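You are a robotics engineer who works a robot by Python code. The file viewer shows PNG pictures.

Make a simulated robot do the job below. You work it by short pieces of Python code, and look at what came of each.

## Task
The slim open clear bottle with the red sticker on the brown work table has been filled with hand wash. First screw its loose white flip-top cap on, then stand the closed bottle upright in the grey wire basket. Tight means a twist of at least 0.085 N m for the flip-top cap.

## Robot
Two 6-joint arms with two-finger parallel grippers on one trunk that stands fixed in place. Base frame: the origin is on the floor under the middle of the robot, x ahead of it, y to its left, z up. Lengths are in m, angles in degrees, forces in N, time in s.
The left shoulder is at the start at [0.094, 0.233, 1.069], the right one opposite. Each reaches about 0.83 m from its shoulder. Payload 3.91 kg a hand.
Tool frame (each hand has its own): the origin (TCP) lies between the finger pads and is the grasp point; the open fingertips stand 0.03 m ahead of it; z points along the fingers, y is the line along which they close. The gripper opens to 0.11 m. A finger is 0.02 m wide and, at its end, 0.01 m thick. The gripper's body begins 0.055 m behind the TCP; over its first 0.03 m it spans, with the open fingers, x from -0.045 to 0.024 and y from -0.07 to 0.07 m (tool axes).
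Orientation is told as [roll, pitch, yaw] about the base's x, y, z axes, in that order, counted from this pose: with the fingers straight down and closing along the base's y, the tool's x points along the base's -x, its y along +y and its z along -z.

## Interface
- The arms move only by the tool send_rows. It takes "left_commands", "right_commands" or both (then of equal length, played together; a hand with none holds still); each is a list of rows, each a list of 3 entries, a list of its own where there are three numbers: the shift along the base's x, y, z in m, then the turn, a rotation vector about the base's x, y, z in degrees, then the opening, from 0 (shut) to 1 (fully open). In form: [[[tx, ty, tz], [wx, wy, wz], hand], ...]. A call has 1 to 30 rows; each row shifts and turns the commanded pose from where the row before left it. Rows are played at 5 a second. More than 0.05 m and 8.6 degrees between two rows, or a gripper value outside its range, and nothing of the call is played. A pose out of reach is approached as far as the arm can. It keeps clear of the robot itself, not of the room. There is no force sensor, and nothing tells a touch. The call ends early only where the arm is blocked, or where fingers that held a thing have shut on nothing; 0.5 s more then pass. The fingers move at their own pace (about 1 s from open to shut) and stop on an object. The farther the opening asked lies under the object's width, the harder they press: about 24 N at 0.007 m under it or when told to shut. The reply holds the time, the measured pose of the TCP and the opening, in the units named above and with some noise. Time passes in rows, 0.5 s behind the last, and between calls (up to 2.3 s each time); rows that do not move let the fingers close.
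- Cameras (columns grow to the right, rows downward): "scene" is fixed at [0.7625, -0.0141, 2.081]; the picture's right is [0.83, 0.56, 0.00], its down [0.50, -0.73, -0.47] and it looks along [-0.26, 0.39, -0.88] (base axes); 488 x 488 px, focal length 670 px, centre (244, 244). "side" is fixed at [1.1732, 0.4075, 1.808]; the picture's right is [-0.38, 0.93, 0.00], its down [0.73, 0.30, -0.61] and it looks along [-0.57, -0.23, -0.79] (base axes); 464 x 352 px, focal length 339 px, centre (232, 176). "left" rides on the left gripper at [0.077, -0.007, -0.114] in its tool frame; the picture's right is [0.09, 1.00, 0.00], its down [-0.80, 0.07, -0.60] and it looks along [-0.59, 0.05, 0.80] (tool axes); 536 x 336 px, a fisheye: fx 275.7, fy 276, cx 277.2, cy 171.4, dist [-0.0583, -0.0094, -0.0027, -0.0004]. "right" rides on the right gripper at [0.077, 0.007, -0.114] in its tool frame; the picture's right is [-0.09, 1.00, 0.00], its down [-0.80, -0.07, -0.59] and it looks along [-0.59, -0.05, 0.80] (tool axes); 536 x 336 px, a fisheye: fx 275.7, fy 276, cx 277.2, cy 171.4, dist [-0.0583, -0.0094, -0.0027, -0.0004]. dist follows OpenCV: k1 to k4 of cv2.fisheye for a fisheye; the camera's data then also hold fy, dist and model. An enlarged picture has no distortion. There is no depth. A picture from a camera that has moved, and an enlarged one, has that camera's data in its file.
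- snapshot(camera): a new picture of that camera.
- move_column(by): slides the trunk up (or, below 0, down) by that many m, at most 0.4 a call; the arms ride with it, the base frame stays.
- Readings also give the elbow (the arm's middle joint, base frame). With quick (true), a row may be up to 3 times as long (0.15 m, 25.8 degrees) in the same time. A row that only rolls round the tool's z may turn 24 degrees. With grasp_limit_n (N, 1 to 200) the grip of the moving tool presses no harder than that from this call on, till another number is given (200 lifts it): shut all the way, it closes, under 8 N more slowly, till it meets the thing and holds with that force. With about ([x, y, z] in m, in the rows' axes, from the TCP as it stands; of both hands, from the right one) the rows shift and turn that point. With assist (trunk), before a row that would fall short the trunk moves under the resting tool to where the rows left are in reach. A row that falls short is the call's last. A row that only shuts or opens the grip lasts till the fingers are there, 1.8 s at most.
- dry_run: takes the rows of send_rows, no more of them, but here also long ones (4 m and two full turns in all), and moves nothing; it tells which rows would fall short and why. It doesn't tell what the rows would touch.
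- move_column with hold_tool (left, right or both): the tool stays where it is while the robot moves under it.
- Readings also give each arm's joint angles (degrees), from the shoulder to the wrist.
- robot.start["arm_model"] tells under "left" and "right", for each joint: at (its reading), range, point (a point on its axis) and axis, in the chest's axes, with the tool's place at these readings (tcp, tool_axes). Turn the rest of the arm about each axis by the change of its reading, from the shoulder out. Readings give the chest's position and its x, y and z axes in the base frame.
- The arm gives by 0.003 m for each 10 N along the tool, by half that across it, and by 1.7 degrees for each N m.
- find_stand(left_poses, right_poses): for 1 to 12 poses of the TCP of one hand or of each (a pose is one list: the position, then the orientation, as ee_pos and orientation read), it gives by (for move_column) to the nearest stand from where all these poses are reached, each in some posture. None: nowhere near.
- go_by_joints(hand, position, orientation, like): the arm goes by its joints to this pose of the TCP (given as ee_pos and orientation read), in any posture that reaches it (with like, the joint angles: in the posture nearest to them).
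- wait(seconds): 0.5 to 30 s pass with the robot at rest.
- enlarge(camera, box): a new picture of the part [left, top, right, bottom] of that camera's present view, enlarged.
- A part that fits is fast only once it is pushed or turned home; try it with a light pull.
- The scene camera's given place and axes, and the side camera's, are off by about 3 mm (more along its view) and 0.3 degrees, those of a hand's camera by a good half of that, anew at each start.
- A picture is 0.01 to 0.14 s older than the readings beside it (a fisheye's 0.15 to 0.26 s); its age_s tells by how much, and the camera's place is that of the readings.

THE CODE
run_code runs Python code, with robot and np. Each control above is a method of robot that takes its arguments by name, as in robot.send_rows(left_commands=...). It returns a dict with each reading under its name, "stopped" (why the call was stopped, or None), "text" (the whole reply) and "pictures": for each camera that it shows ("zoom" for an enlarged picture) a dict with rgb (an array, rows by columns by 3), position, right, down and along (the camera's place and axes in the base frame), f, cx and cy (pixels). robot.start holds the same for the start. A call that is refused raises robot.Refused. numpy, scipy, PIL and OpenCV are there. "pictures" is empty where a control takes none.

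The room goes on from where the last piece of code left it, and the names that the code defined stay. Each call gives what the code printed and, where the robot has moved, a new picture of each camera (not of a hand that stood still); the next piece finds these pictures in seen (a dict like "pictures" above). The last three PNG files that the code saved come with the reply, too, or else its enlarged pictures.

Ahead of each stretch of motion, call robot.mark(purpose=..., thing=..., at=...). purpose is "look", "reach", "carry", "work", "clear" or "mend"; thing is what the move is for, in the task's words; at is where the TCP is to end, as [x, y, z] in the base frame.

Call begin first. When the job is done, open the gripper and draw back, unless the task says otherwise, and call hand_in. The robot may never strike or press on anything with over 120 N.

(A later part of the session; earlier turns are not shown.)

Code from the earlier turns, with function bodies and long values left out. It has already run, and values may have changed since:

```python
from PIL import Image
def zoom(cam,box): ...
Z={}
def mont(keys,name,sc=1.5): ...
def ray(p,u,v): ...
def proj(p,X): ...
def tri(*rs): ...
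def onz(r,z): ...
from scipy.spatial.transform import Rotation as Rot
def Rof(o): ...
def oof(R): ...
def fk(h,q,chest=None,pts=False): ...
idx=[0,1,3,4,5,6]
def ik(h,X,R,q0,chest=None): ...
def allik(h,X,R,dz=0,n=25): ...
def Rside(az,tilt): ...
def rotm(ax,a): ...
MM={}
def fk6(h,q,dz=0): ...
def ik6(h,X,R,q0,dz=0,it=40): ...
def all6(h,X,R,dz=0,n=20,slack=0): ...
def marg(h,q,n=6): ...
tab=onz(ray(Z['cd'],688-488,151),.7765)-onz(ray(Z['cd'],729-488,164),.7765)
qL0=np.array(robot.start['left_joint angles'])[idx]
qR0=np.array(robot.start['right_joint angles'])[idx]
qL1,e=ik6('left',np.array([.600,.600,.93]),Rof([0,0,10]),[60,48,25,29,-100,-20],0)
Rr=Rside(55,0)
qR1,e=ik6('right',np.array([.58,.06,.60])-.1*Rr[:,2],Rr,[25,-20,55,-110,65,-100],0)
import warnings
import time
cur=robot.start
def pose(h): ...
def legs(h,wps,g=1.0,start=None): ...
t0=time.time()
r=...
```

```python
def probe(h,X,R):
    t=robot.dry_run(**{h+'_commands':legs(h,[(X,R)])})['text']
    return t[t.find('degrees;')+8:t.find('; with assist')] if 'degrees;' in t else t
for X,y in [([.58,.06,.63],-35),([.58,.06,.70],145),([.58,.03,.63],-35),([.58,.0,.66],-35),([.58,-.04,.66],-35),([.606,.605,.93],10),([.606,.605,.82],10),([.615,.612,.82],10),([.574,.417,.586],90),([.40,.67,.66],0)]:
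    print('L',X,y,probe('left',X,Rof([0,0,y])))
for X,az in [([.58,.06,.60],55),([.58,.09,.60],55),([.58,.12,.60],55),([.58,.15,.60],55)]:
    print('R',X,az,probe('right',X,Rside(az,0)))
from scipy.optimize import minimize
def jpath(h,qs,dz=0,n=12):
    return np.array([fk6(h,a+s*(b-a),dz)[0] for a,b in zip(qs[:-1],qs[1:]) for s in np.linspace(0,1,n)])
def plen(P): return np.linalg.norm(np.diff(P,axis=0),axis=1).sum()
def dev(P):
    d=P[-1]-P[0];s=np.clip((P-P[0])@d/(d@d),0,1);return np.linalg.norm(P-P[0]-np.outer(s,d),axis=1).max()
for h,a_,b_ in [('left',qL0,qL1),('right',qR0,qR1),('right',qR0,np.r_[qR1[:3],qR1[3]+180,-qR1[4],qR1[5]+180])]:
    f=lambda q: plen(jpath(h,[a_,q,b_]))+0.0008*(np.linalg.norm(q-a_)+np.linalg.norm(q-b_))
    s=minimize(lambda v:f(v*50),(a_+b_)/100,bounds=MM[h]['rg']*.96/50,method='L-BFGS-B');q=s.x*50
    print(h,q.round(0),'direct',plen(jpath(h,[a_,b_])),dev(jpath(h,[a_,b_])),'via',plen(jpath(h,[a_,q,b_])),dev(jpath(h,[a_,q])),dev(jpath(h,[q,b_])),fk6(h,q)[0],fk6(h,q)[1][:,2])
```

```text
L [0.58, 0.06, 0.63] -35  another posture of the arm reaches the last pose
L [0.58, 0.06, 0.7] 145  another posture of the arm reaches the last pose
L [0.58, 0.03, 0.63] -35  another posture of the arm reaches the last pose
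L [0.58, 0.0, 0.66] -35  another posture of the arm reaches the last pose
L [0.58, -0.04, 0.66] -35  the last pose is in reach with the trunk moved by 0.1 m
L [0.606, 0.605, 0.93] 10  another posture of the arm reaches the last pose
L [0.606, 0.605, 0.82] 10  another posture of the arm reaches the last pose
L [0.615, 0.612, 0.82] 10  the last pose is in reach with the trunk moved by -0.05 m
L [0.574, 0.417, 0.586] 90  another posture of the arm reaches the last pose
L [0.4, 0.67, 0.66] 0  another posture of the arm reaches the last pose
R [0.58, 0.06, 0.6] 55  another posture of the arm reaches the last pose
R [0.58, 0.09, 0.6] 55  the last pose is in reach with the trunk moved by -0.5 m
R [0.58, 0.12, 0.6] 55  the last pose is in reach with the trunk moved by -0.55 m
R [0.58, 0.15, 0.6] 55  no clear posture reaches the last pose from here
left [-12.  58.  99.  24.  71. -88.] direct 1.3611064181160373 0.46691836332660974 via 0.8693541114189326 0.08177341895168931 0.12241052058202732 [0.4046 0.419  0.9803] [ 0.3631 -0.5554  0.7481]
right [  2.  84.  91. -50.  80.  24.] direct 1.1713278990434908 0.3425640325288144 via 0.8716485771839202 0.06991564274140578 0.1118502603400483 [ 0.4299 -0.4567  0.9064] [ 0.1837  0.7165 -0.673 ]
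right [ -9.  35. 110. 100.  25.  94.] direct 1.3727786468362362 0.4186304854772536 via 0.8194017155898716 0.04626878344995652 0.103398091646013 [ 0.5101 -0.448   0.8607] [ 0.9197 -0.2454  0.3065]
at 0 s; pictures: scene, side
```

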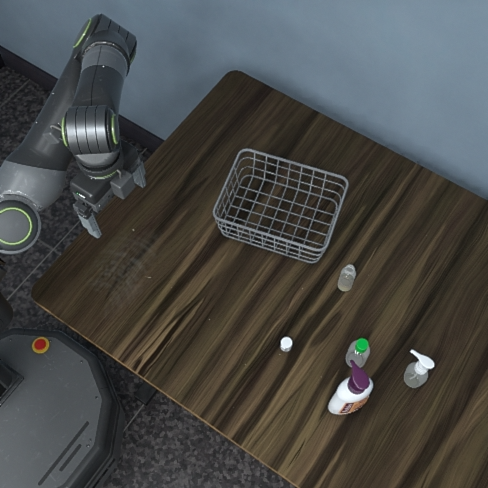

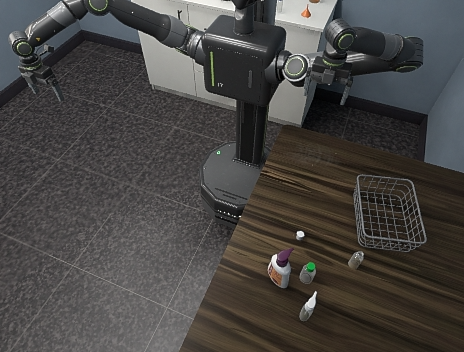

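```python
W=np.array([.56,.03]);AZ=55;Rr=Rside(AZ,0);av=Rr[:,2].copy()
XR=np.r_[W,.60]-.01*av
qR1,e=ik6('right',XR,Rr,[25,-20,55,-110,65,-100],0);print(qR1,e)
def q7(q): return [float(q[0]),float(q[1]),0.0]+[float(v) for v in q[2:]]
def show(r):
    global cur
    if 'left_ee_pos' in r: cur=r
    print('stopped',r['stopped'])
    for h in ('left','right'): print(h,r[h+'_ee_pos'],r[h+'_orientation'],r[h+'_width'],r[h+'_joint angles'])
    print('chest',r['chest position'],'t',r['t'])
robot.mark(purpose='reach',thing='slim open clear bottle with the red sticker',at=XR.tolist())
try:
    r=robot.go_by_joints(hand='right',position=XR.tolist(),orientation=[125,90,0],like=q7(qR1));show(r);print(r['text'])
except robot.Refused as ex: print('refused',ex)
```

```text
[  15.7355   -8.4699   50.5449  -76.8162   50.2911 -121.7283] 2.3822124873124614e-07
stopped None
left [0.2467, 0.3571, 1.1221] [0.5, -0.3, 0.0] 0.1099 [52.9, 106.1, 0.0, 130.4, -40.0, 114.8, -121.8]
right [0.5543, 0.0216, 0.5989] [-76.6, 89.8, 158.3] 0.1099 [15.0, -8.5, 0.0, 52.3, -77.6, 50.1, -120.4]
chest [0.0023, 0.0022, 1.0617] t 6.5
t: 6.5
left_ee_pos: [0.2467, 0.3571, 1.1221]
left_orientation: [0.5, -0.3, 0.0]
left_width: 0.1099
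left_joint angles: [52.9, 106.1, 0.0, 130.4, -40.0, 114.8, -121.8]
left_elbow: [0.0978, 0.5664, 1.179]
right_ee_pos: [0.5543, 0.0216, 0.5989]
right_orientation: [-76.6, 89.8, 158.3]
right_width: 0.1099
right_joint angles: [15.0, -8.5, 0.0, 52.3, -77.6, 50.1, -120.4]
right_elbow: [0.1857, -0.1767, 0.7287]
trunk travel left (down, up): [-0.558, 0.382]
chest position: [0.0023, 0.0022, 1.0617]
chest axes: [[1.0, 0.0, -0.0026], [0.0, 1.0, -0.0018], [0.0026, 0.0018, 1.0]]
at 7 s; pictures: scene, right, left, side
```

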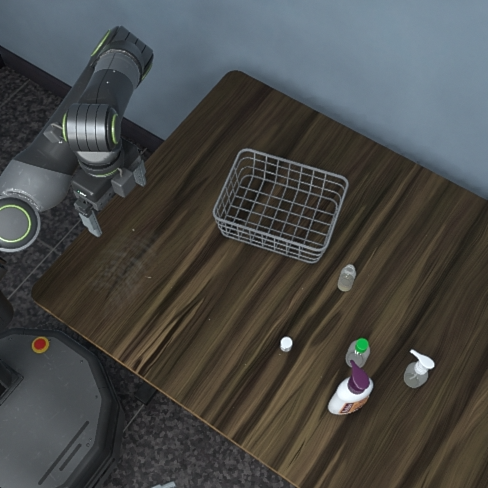

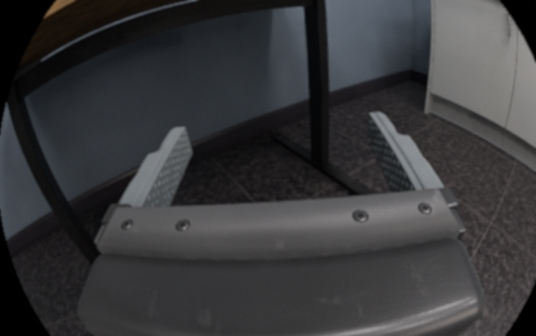

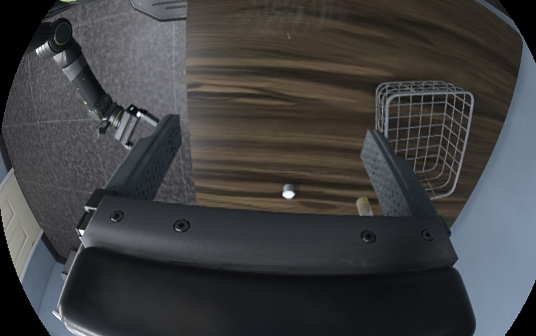

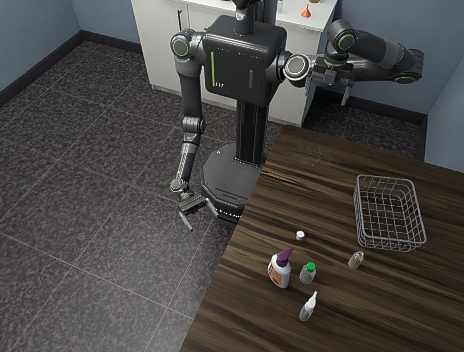

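```python
def Rdown(yaw,tilt=0): return Rot.from_euler('z',yaw,degrees=True).as_matrix()@Rof([0,-tilt,0])
ZT=.751
Rb=Rdown(25,10);print(Rb[:,2])
B=np.array([.6052,.605])
Gb=np.r_[B,ZT+.050]-.02*Rb[:,2]
Hb=Gb-.105*Rb[:,2]
print(Gb,Hb,ik6('left',Gb,Rb,qL1)[0]);qL1,e=ik6('left',Hb,Rb,qL1);print(qL1,e)
assert Rb[0,2]>0
robot.mark(purpose='reach',thing='slim open clear bottle with the red sticker',at=Gb.tolist())
try:
    r=robot.go_by_joints(hand='left',position=Hb.tolist(),orientation=oof(Rb).tolist(),like=q7(qL1));show(r)
except robot.Refused as ex: print('refused',ex)
```

```text
[ 0.1574  0.0734 -0.9848]
[0.6021 0.6035 0.8207] [0.5855 0.5958 0.9241] [ 45.6861  50.943   49.4951  37.843  -95.7044   4.9136]
[  50.3668   56.5689   58.6311   41.4971 -109.1675    8.7265] 9.356077624026569e-09
stopped None
left [0.5857, 0.5972, 0.9239] [0.2, -10.0, 24.8] 0.1099 [50.3, 56.7, 0.0, 59.7, 41.6, -109.8, 9.0]
right [0.5545, 0.0218, 0.5986] [-86.5, 89.9, 148.5] 0.1099 [15.0, -8.5, 0.0, 52.1, -77.4, 50.2, -120.7]
chest [0.0044, 0.0029, 1.0625] t 12.9
at 13 s; pictures: scene, right, left, side
```

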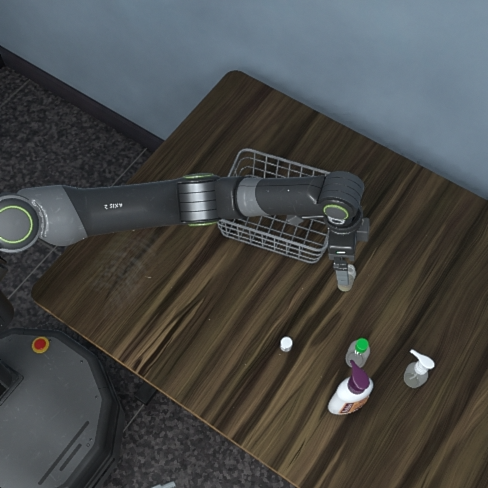

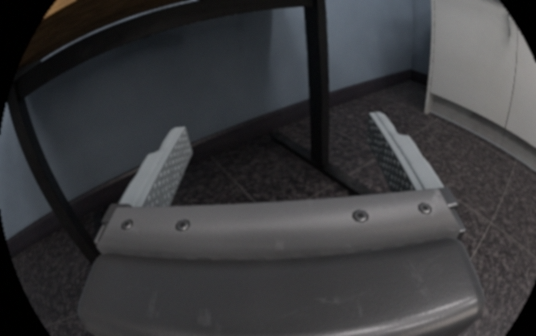

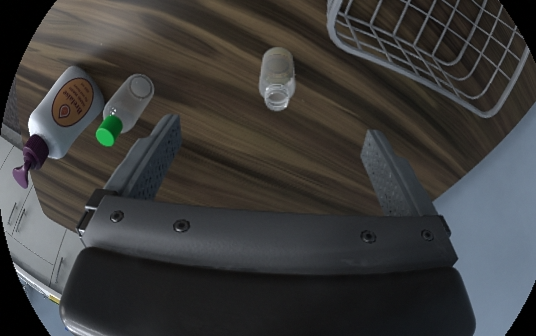

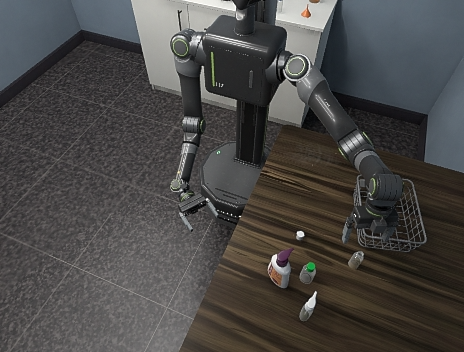

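```python
from PIL import ImageDraw
def circ(c,r,n=60,ax=np.array([0,0,1.])):
    u=np.cross(ax,[0,1,0.]);u/=np.linalg.norm(u);v=np.cross(ax,u);t=np.linspace(0,2*np.pi,n)
    return np.array(c)+r*(np.outer(np.cos(t),u)+np.outer(np.sin(t),v))
def over(p,curves,name,sc=2,dots=True):
    im=Image.fromarray(p['rgb']);im=im.resize((im.width*sc,im.height*sc),Image.BICUBIC);d=ImageDraw.Draw(im)
    cols=['red','lime','cyan','yellow','magenta','orange']
    for i,c in enumerate(curves):
        for u,v in proj(p,c)*sc: d.ellipse([u-1,v-1,u+1,v+1],fill=cols[i%6])
    if name: im.save(name)
    return im
Z['bl']=zoom('left',[237,38,317,118])
over(Z['bl'],[circ([*B,ZT],.016),circ([*B,ZT+.062],.016),circ([*B,ZT+.086],.0095)],'o.png')
Z['kl']=zoom('left',[325,0,500,125])
over(Z['kl'],[],'k.png')
Lb=seen['left']
```

```text
at 13 s; pictures: o.png, k.png
```

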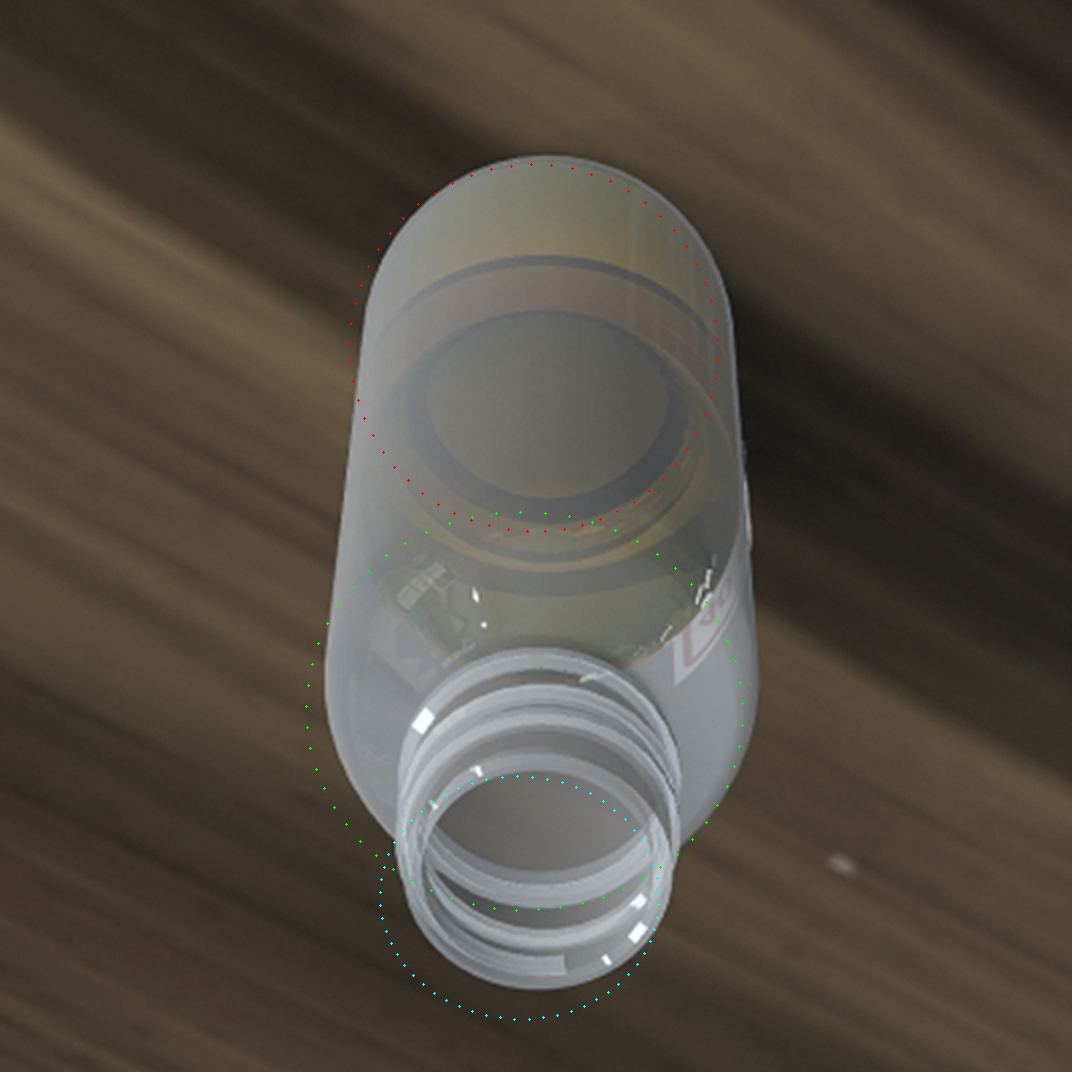

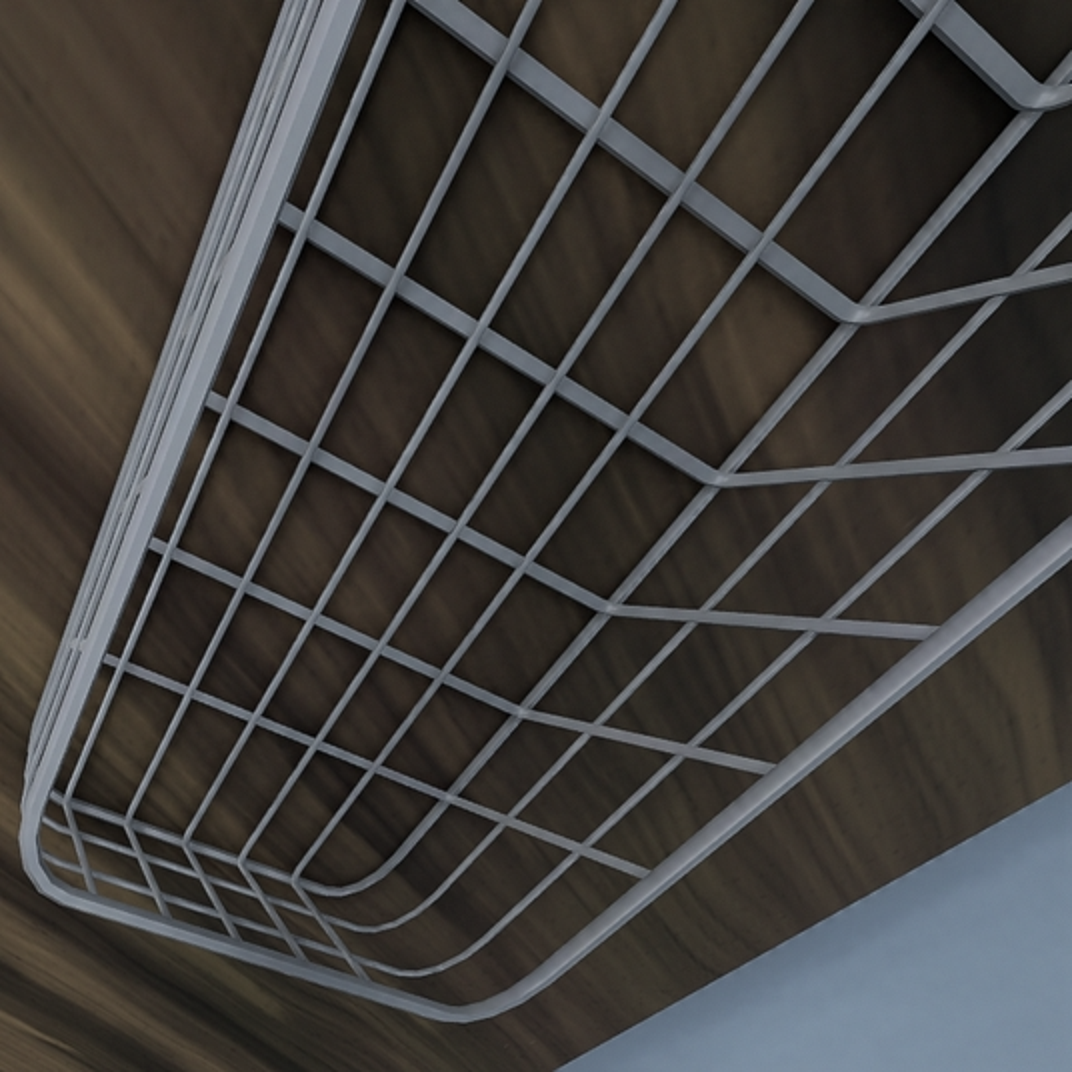

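```python
print('bottom',onz(ray(Z['bl'],549/2,339/2),ZT+.001))
for z in (.833,.835,.837): print('mouth',onz(ray(Z['bl'],538/2,871/2),z))
print(tri(ray(Z['bl'],538/2,871/2),ray(Z['bs'],285,147),ray(Z['bd'],764-488,114)))
from scipy.interpolate import CubicSpline
CMD={'left':(Hb.copy(),Rb.copy()),'right':(XR.copy(),Rr.copy())}
def rows_from(h,poses,gs):
    X,R=CMD[h];rows=[]
    for (X2,R2),g in zip(poses,gs):
        rows.append([(np.array(X2)-X).tolist(),Rot.from_matrix(R2@R.T).as_rotvec(degrees=True).tolist(),float(g)]);X,R=np.array(X2),R2
    return rows
def ease(n,k=1.0):
    t=np.arange(1,n+1)/n;return (1-k)*t+k*(3*t*t-2*t**3)
def line(a,b,n,k=1.0):
    (X,R),(X2,R2)=a,b;w=Rot.from_matrix(R2@R.T).as_rotvec()
    return [(X+s*(np.array(X2)-X),Rot.from_rotvec(s*w).as_matrix()@R) for s in ease(n,k)]
def play(dry=False,left=None,right=None,**kw):
    a={}
    if left: a['left_commands']=rows_from('left',*left)
    if right: a['right_commands']=rows_from('right',*right)
    if dry: print(robot.dry_run(**a)['text']);return
    r=robot.send_rows(**a,**kw)
    if left: CMD['left']=(np.array(left[0][-1][0]),left[0][-1][1])
    if right: CMD['right']=(np.array(right[0][-1][0]),right[0][-1][1])
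    show(r)
    if r['stopped'] or 'short' in r['text']: print(r['text'])
    return r
B=np.array([.6043,.6058])
Gb=np.r_[B,ZT+.047]-.02*Rb[:,2]
ps=line(CMD['left'],(Gb,Rb),8)
play(True,left=(ps,[.55]*8))
```

```text
bottom [0.6029 0.6052 0.752 ]
mouth [0.6047 0.6061 0.833 ]
mouth [0.6036 0.6055 0.835 ]
mouth [0.6025 0.6049 0.837 ]
(array([0.6045, 0.606 , 0.8345]), [0.0006, 0.0019, 0.0016])
every row is in reach
at 13 s; pictures: scene, side
```

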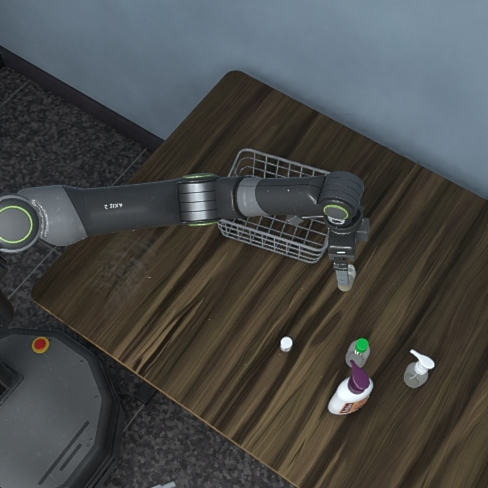

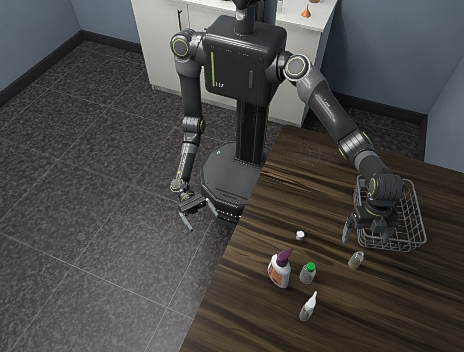

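```python
B=np.array([.6038,.6053])
Gb=np.r_[B,ZT+.047]-.02*Rb[:,2]
robot.mark(purpose='reach',thing='slim open clear bottle with the red sticker',at=Gb.tolist())
ps=line(CMD['left'],(Gb,Rb),8)
r=play(left=(ps,[.85,.7,.55]+[.5]*5))
Z['g']=zoom('left',[180,50,370,210])
over(Z['g'],[circ([*B,ZT],.016),circ([*B,ZT+.06],.016),circ([*B,ZT+.084],.0093)],'o.png')
Z['gd']=zoom('side',[326,226,386,276]);Z['gs']=zoom('scene',[316,240,376,300]);mont(['gs','gd'],'b.png')
```

```text
stopped None
left [0.6008, 0.6035, 0.8177] [0.2, -9.8, 24.8] 0.0548 [45.2, 51.1, 0.0, 50.6, 38.0, -96.2, 5.1]
right [0.5545, 0.0217, 0.5985] [-84.8, 89.9, 150.3] 0.1099 [15.0, -8.5, 0.0, 52.2, -77.4, 50.2, -120.7]
chest [0.0045, 0.0029, 1.0625] t 14.9
at 15 s; pictures: scene, left, side, o.png, b.png
```

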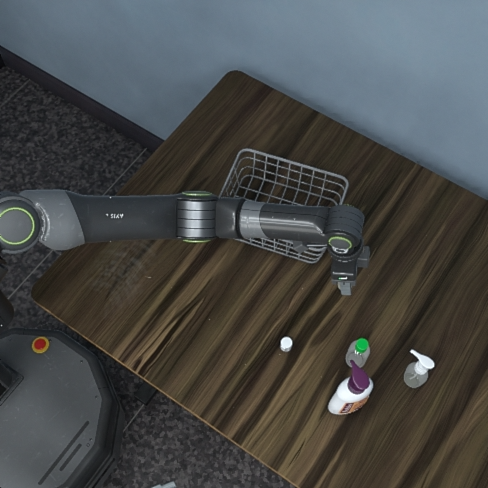

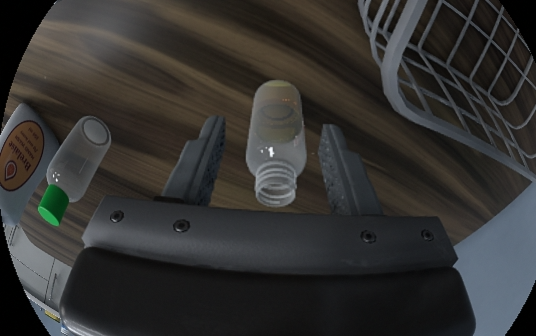

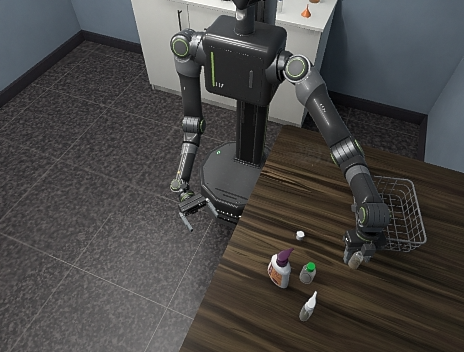

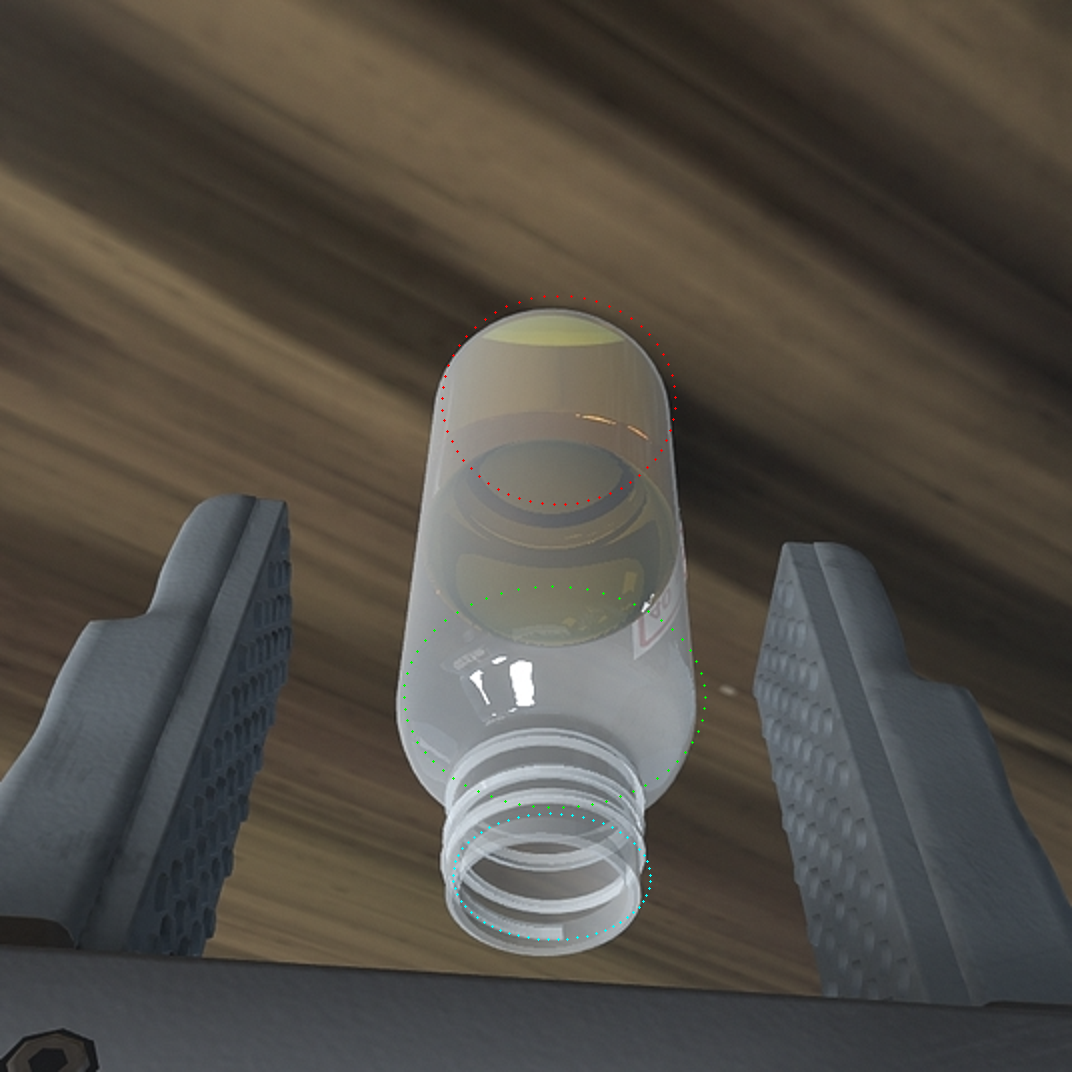

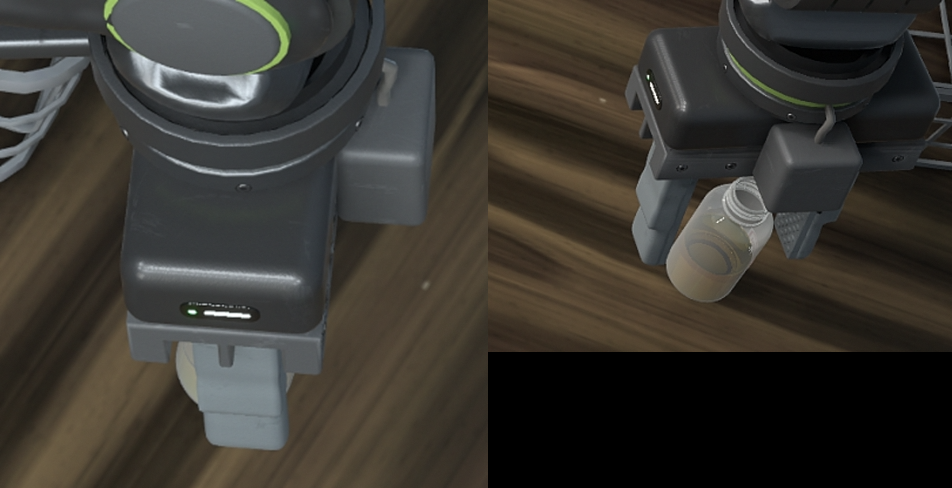

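```python
Zr=[[0,0,0],[0,0,0]]
r=robot.send_rows(left_commands=[Zr+[0.0]],grasp_limit_n=12);show(r)
Z['g2']=zoom('left',[180,50,370,210])
over(Z['g2'],[circ([*B,ZT],.016),circ([*B,ZT+.06],.016),circ([*B,ZT+.084],.0093)],'o.png')
print(tri(ray(Z['bl'],538/2,871/2),ray(Z['g'],543/2,893/2),ray(Z['bd'],764-488,114),ray(Z['bs'],285,147)))
print(tri(ray(Z['bl'],538/2,871/2),ray(Z['g'],543/2,893/2)))
```

```text
stopped None
left [0.5994, 0.6035, 0.8172] [0.1, -9.8, 24.7] 0.0304 [45.1, 51.1, 0.0, 50.9, 38.2, -96.3, 5.2]
right [0.5545, 0.0217, 0.5986] [-87.2, 89.9, 147.8] 0.1099 [15.0, -8.5, 0.0, 52.2, -77.4, 50.2, -120.7]
chest [0.0044, 0.0028, 1.0626] t 16.7
(array([0.6048, 0.6056, 0.8353]), [0.0012, 0.0007, 0.0015, 0.0019])
(array([0.6021, 0.604 , 0.8383]), [0.0005, 0.0005])
at 17 s; pictures: scene, left, side, o.png
```

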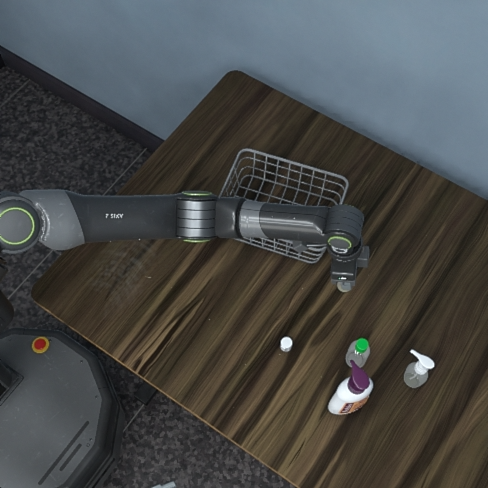

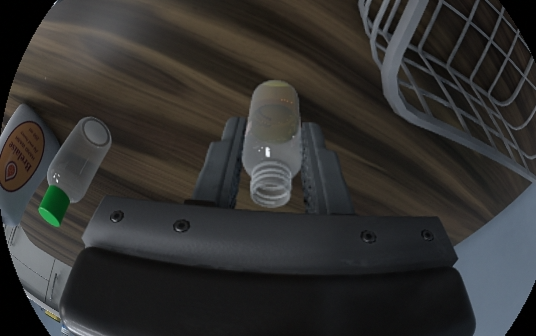

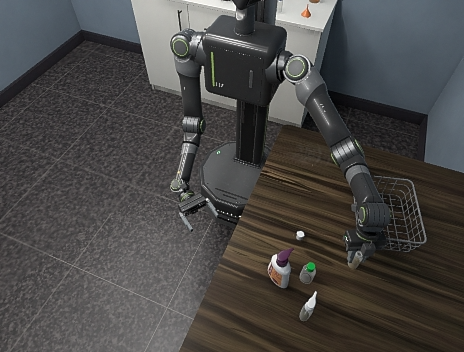

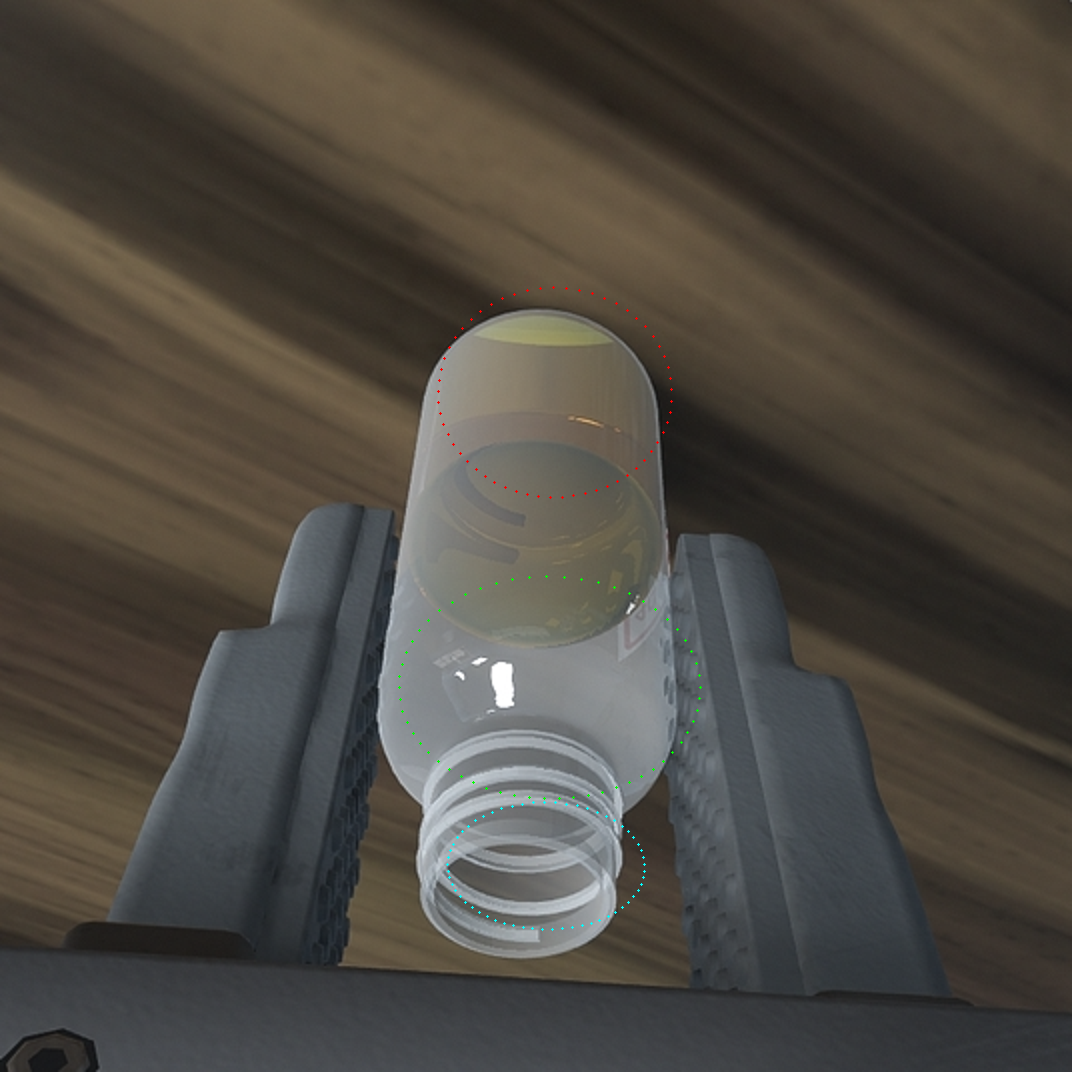

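```python
def totool(p,h,rd=None):
    rd=cur if rd is None else rd
    X=np.array(rd[h+'_ee_pos']);R=Rof(rd[h+'_orientation']);q=dict(p)
    q['position']=R.T@(np.array(p['position'])-X)
    for k in ('right','down','along'): q[k]=R.T@np.array(p[k])
    return q
G2T=totool(Z['g2'],'left');print(G2T['position'])
bot_t=Rb.T@(np.r_[B,ZT]-Gb);up_t=Rb.T@np.array([0,0,1.]);print(bot_t,up_t)
robot.mark(purpose='carry',thing='slim open clear bottle with the red sticker',at=[.557,.032,.835])
r=robot.move_column(by=0.2);show(r)
for h in CMD: CMD[h]=(CMD[h][0]+[0,0,.2],CMD[h][1])
Z['g3']=zoom('left',[180,50,370,210])
```

```text
[ 0.0749 -0.0071 -0.1145]
[0.0082 0.     0.0663] [-0.1736  0.     -0.9848]
stopped None
left [0.602, 0.6055, 1.0171] [0.2, -9.8, 24.7] 0.0304 [45.1, 51.1, 0.0, 50.9, 38.2, -96.4, 5.1]
right [0.5553, 0.0223, 0.8006] [-71.7, 89.8, 163.1] 0.1099 [14.8, -8.5, 0.0, 52.4, -77.6, 50.2, -120.6]
chest [0.0053, 0.0031, 1.2628] t 19.7
at 20 s; pictures: scene, right, left, side, 061_zoom.png
```

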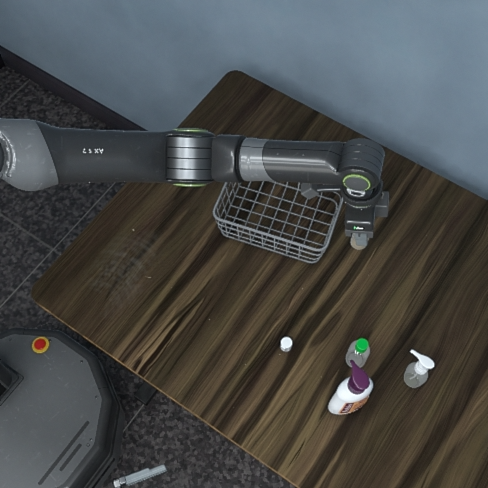

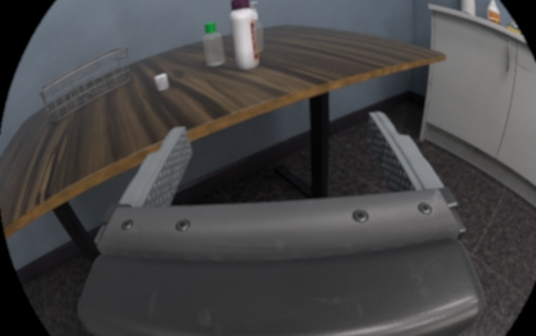

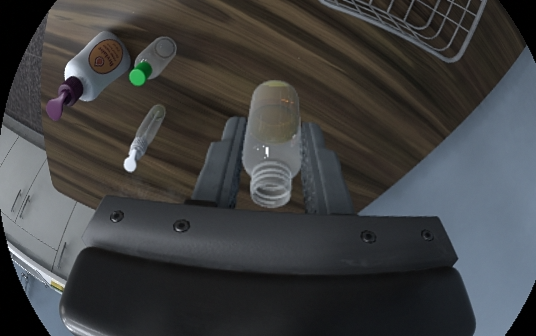

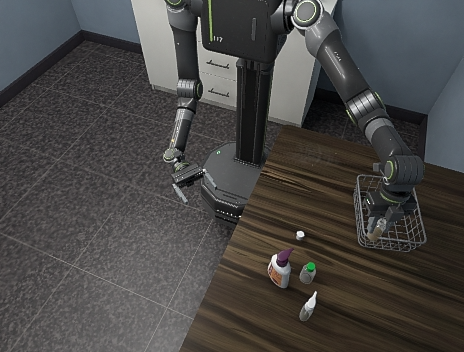

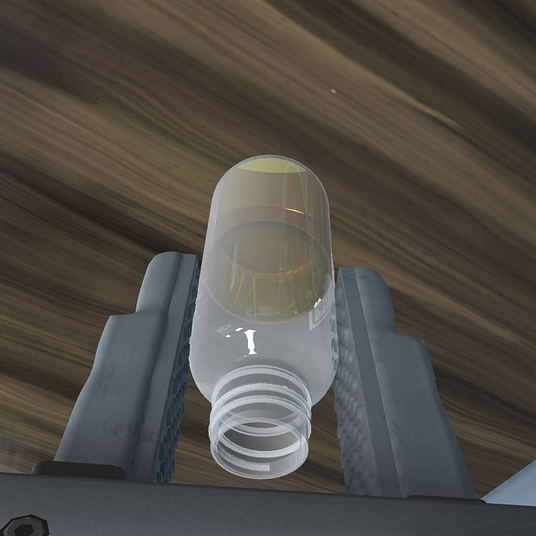

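```python
def bez(P,s):
    P=[np.array(p,float) for p in P]
    while len(P)>1: P=[(1-s)*a+s*b for a,b in zip(P[:-1],P[1:])]
    return P[0]
def track(h,ps,dz=.2):
    q=np.array(cur[h+'_joint angles'])[idx];out=[]
    for X,R in ps:
        q,e=ik6(h,X,R,q,dz);out.append(np.r_[q,marg(h,q),e*1000])
    return np.array(out).round(0)
Rh=Rdown(AZ-90,10);ZB=.768
Xh=np.r_[W,ZB]-Rh@bot_t
n=24
ps=[(bez([CMD['left'][0],[.58,.40,.98],[.635,.16,.86],Xh],s),Rdown(25+s*(AZ-90-25),10)) for s in ease(n)]
print(Xh);print(track('left',ps)[::2])
t=robot.dry_run(left_commands=rows_from('left',ps,[0]*n))['text'];print(t)
if 'every row' in t:
    robot.mark(purpose='carry',thing='slim open clear bottle with the red sticker',at=Xh.tolist())
    r=play(left=(ps,[0]*n))
    Z['h1']=zoom('right',[180,20,380,220])
    cs=[circ([*W,ZB],.016),circ([*W,ZB+.06],.016),circ([*W,ZB+.084],.0093)]
    over(Z['h1'],cs,'o.png')
    Z['h2']=zoom('left',[130,20,420,210]);over(Z['h2'],cs,'k.png')
```

```text
[0.5572 0.032  0.8347]
[[  45.   51.   51.   38.  -96.    5.   19.    0.]
 [  42.   50.   57.   39.  -98.    7.   17.    0.]
 [  38.   47.   66.   39. -100.   10.   15.    0.]
 [  36.   41.   75.   37. -103.   11.   12.    0.]
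 [  34.   33.   81.   31. -106.    9.    9.    0.]
 [  34.   22.   84.   23. -107.    5.    8.    0.]
 [  33.   11.   83.   13. -105.   -1.   10.    0.]
 [  33.    2.   80.    5. -102.   -7.   13.    0.]
 [  32.   -6.   77.   -1.  -98.  -12.   17.    0.]
 [  31.  -11.   75.   -5.  -96.  -17.   12.    0.]
 [  30.  -15.   74.   -8.  -94.  -20.    8.    0.]
 [  29.  -17.   74.  -10.  -93.  -22.    6.    0.]]
left hand would fall short: row 21, 22, 23 (row 21: the arm would meet the robot's body; short by 0.01 m and 1.0 degrees; no clear posture reaches the last pose from here; it does with the tool turned by [-12.0, 8.0, -3.0] degrees about the base axes; with assist the robot looks for a place from which the rows are in reach)
at 20 s; pictures: scene, side
```

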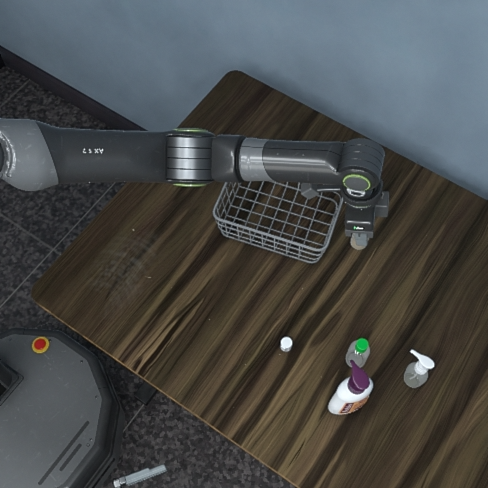

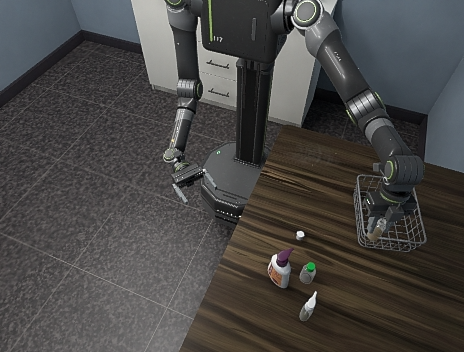

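```python
def dry(L=None,Rg=None):
    a={}
    if L: a['left_commands']=rows_from('left',L,[0]*len(L))
    if Rg: a['right_commands']=rows_from('right',Rg,[1]*len(Rg))
    return robot.dry_run(**a)['text'].replace('; with assist the robot looks for a place from which the rows are in reach','')
def lpath(Wx,zb,az):
    Rh=Rdown(az-90,10)
    return [(np.array([.59,.35,.94]),Rdown(0,10)),(np.array([.61,.15,.87]),Rh),(np.r_[Wx,zb]-Rh@bot_t,Rh)]
away=[(CMD['right'][0]+[-.05,-.2,0],Rr)]*3
print('right away:',dry(lpath(W,ZB,55),away))
for Wx in ([.58,.03],[.60,.03],[.58,.05],[.60,.05],[.62,.03]):
    print(Wx,'away',dry(lpath(Wx,ZB,55),away))
    print(Wx,'both',dry(lpath(Wx,ZB,55),[(np.r_[Wx,.80]-.01*av,Rr)]*3))
```

```text
right away: left hand would fall short: row 3 (row 3: the arm would meet the robot's body; short by 0.029 m and 0.0 degrees; no clear posture reaches the last pose from here; it does with the tool turned by [-12.0, 8.0, -3.0] degrees about the base axes)
[0.58, 0.03] away left hand would fall short: row 3 (row 3: the arm would meet the robot's body; short by 0.009 m and 0.0 degrees; the last pose is in reach with the trunk moved by 0.1 m)
[0.58, 0.03] both left hand would fall short: row 3 (row 3: the arm would meet the robot's body; short by 0.009 m and 0.0 degrees; the last pose is in reach with the trunk moved by 0.1 m)
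[0.6, 0.03] away every row is in reach
[0.6, 0.03] both every row is in reach
[0.58, 0.05] away every row is in reach
[0.58, 0.05] both every row is in reach
[0.6, 0.05] away every row is in reach
[0.6, 0.05] both every row is in reach
[0.62, 0.03] away every row is in reach
[0.62, 0.03] both every row is in reach
at 20 s; pictures: scene, side
```

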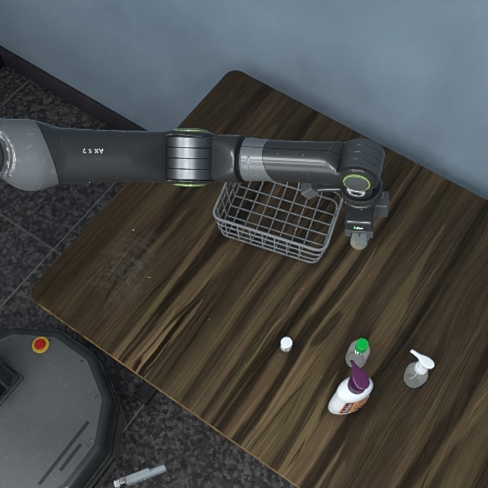

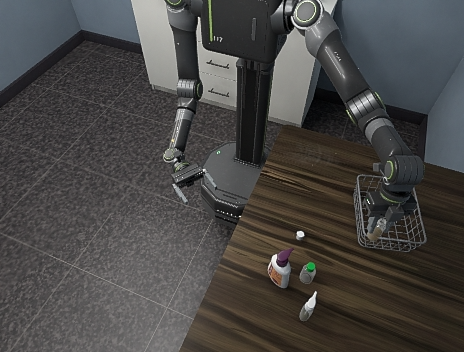

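```python
W=np.array([.595,.045]);XR=np.r_[W,.80]-.01*av
L=lpath(W,ZB,55)+[(np.r_[W,.90],Rdown(-35,8)),(np.r_[W,.895],Rdown(50,0)),(np.r_[W,.895],Rdown(148,0)),(np.r_[W,.86],Rdown(148,0)),(np.r_[W,.86],Rdown(0,0)),(np.r_[W,.86],Rdown(-100,0)),(np.r_[W,.86],Rdown(-182,0))]
t1=dry(L,[(XR,Rr)]*len(L));print(t1)
Xh=np.r_[W,ZB]-Rh@bot_t
n=24
ps=[(bez([CMD['left'][0],[.58,.40,.99],[.655,.17,.86],Xh],s),Rdown(25+s*(AZ-90-25),10)) for s in ease(n)]
pr=[CMD['right']]*8+line(CMD['right'],(XR,Rr),10)+[(XR,Rr)]*6
t=dry(ps,pr);print(t);print(track('left',ps)[-1],track('right',pr)[-1])
if 'every row' in t and 'every row' in t1:
    robot.mark(purpose='carry',thing='slim open clear bottle with the red sticker',at=Xh.tolist())
    r=play(left=(ps,[0]*n),right=(pr,[1]*n))
    Z['h1']=zoom('right',[180,20,380,220])
    cs=[circ([*W,ZB],.016),circ([*W,ZB+.06],.016),circ([*W,ZB+.084],.0093)]
    over(Z['h1'],cs,'o.png')
    Z['h2']=zoom('left',[130,20,420,210]);over(Z['h2'],cs,'k.png')
```

```text
every row is in reach
every row is in reach
[ 35. -13.  66.  -5. -91. -21.  10.   0.] [  25.   -8.   37.  -70.   50. -129.   15.    0.]
stopped None
left [0.5924, 0.0476, 0.8343] [-0.2, -9.8, -35.1] 0.0304 [34.6, -13.3, 0.0, 67.3, -5.3, -91.6, -21.0]
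right [0.5892, 0.0361, 0.7994] [-98.0, 89.8, 136.9] 0.1099 [23.5, -8.4, 0.0, 39.8, -70.9, 49.2, -127.2]
chest [0.0053, 0.0002, 1.2626] t 25.4
at 25 s; pictures: scene, right, left, side, o.png, k.png
```

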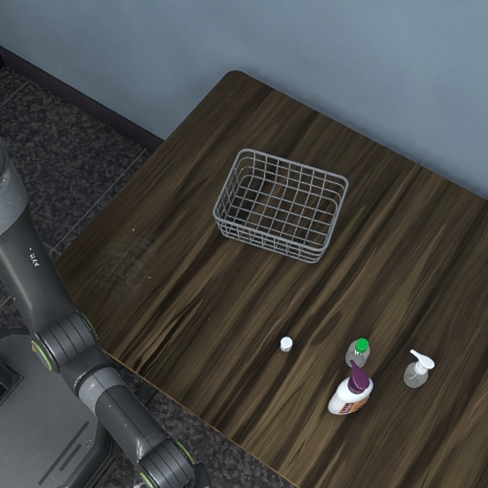

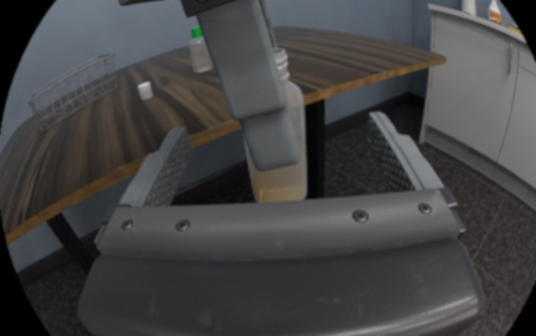

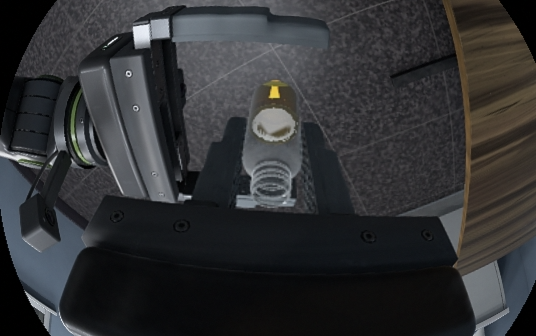

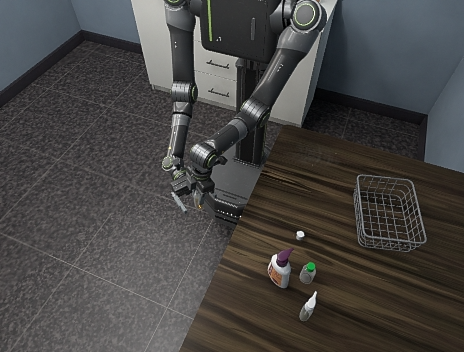

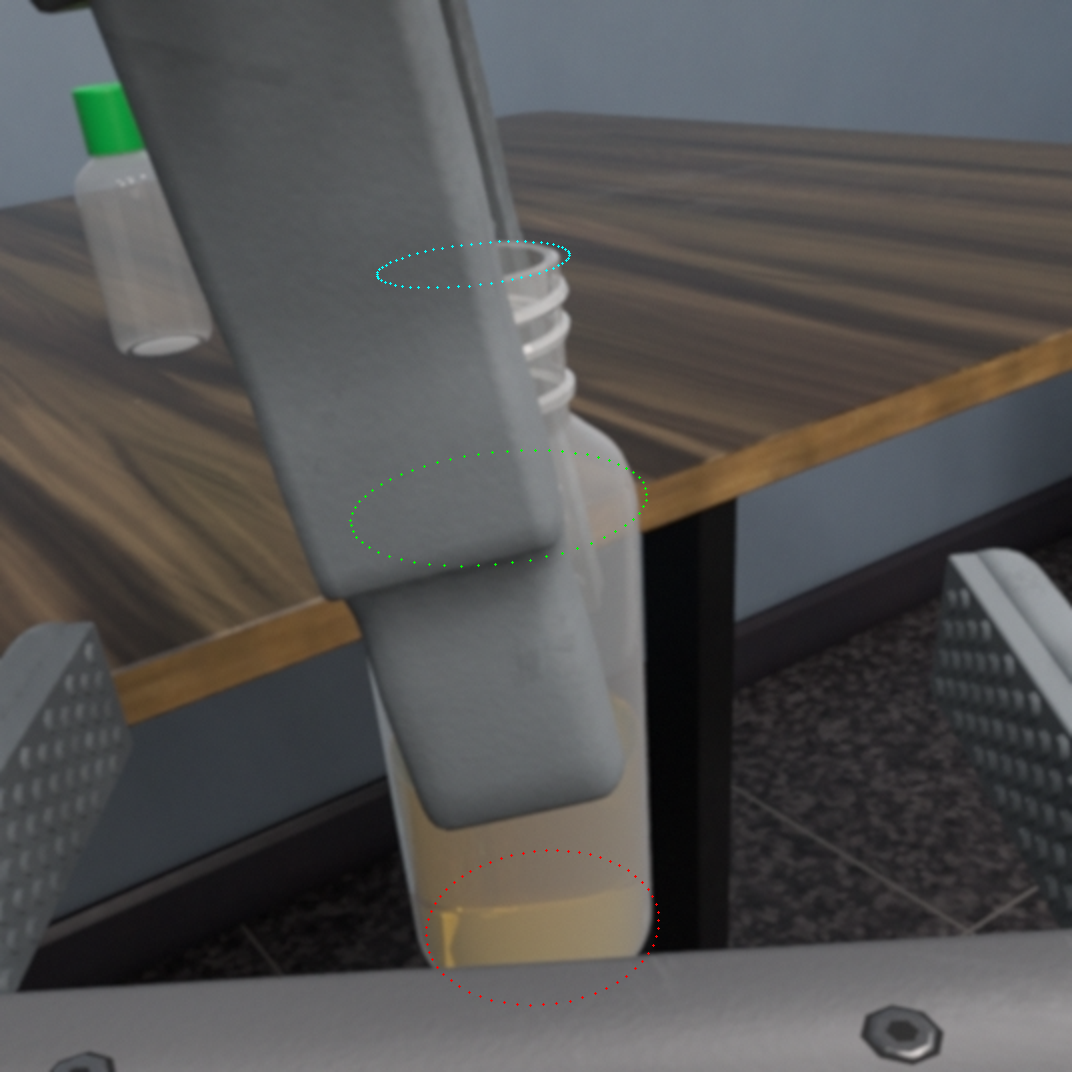

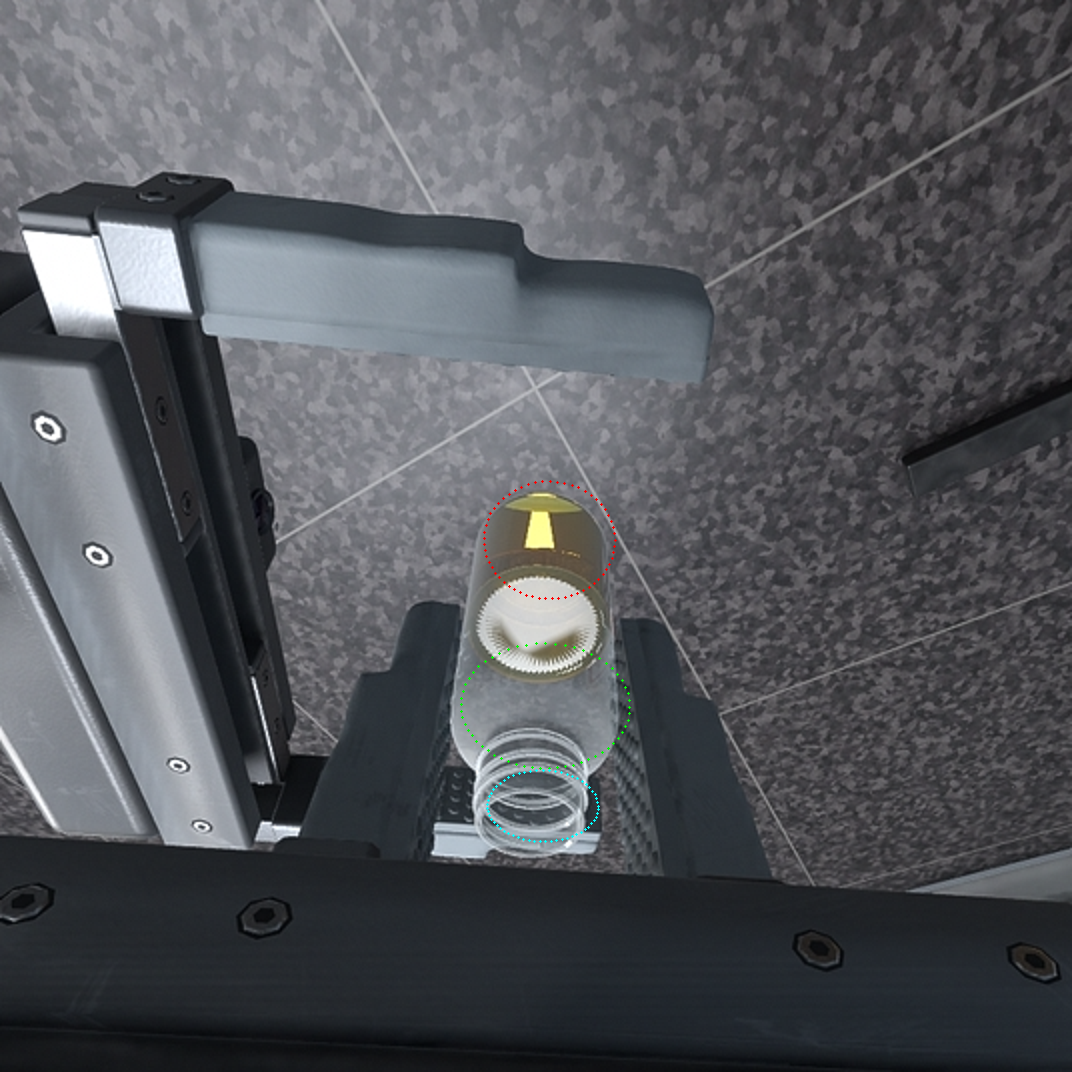

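```python
robot.mark(purpose='reach',thing='slim open clear bottle with the red sticker',at=XR.tolist())
r=robot.send_rows(right_commands=[Zr+[0.0]],grasp_limit_n=20);show(r)
Z['h3']=zoom('right',[180,20,380,220]);Z['h4']=zoom('left',[180,50,370,210]);mont(['h3','h4'],'o.png')
```

```text
stopped None
left [0.5923, 0.0477, 0.8342] [-0.2, -9.8, -35.1] 0.0304 [34.6, -13.3, 0.0, 67.3, -5.3, -91.6, -21.0]
right [0.5889, 0.0379, 0.7998] [-72.9, 89.8, 162.0] 0.0303 [23.5, -8.5, 0.0, 40.0, -71.2, 49.0, -127.0]
chest [0.0052, 0.0003, 1.2626] t 28.2
at 28 s; pictures: scene, right, side, o.png
```

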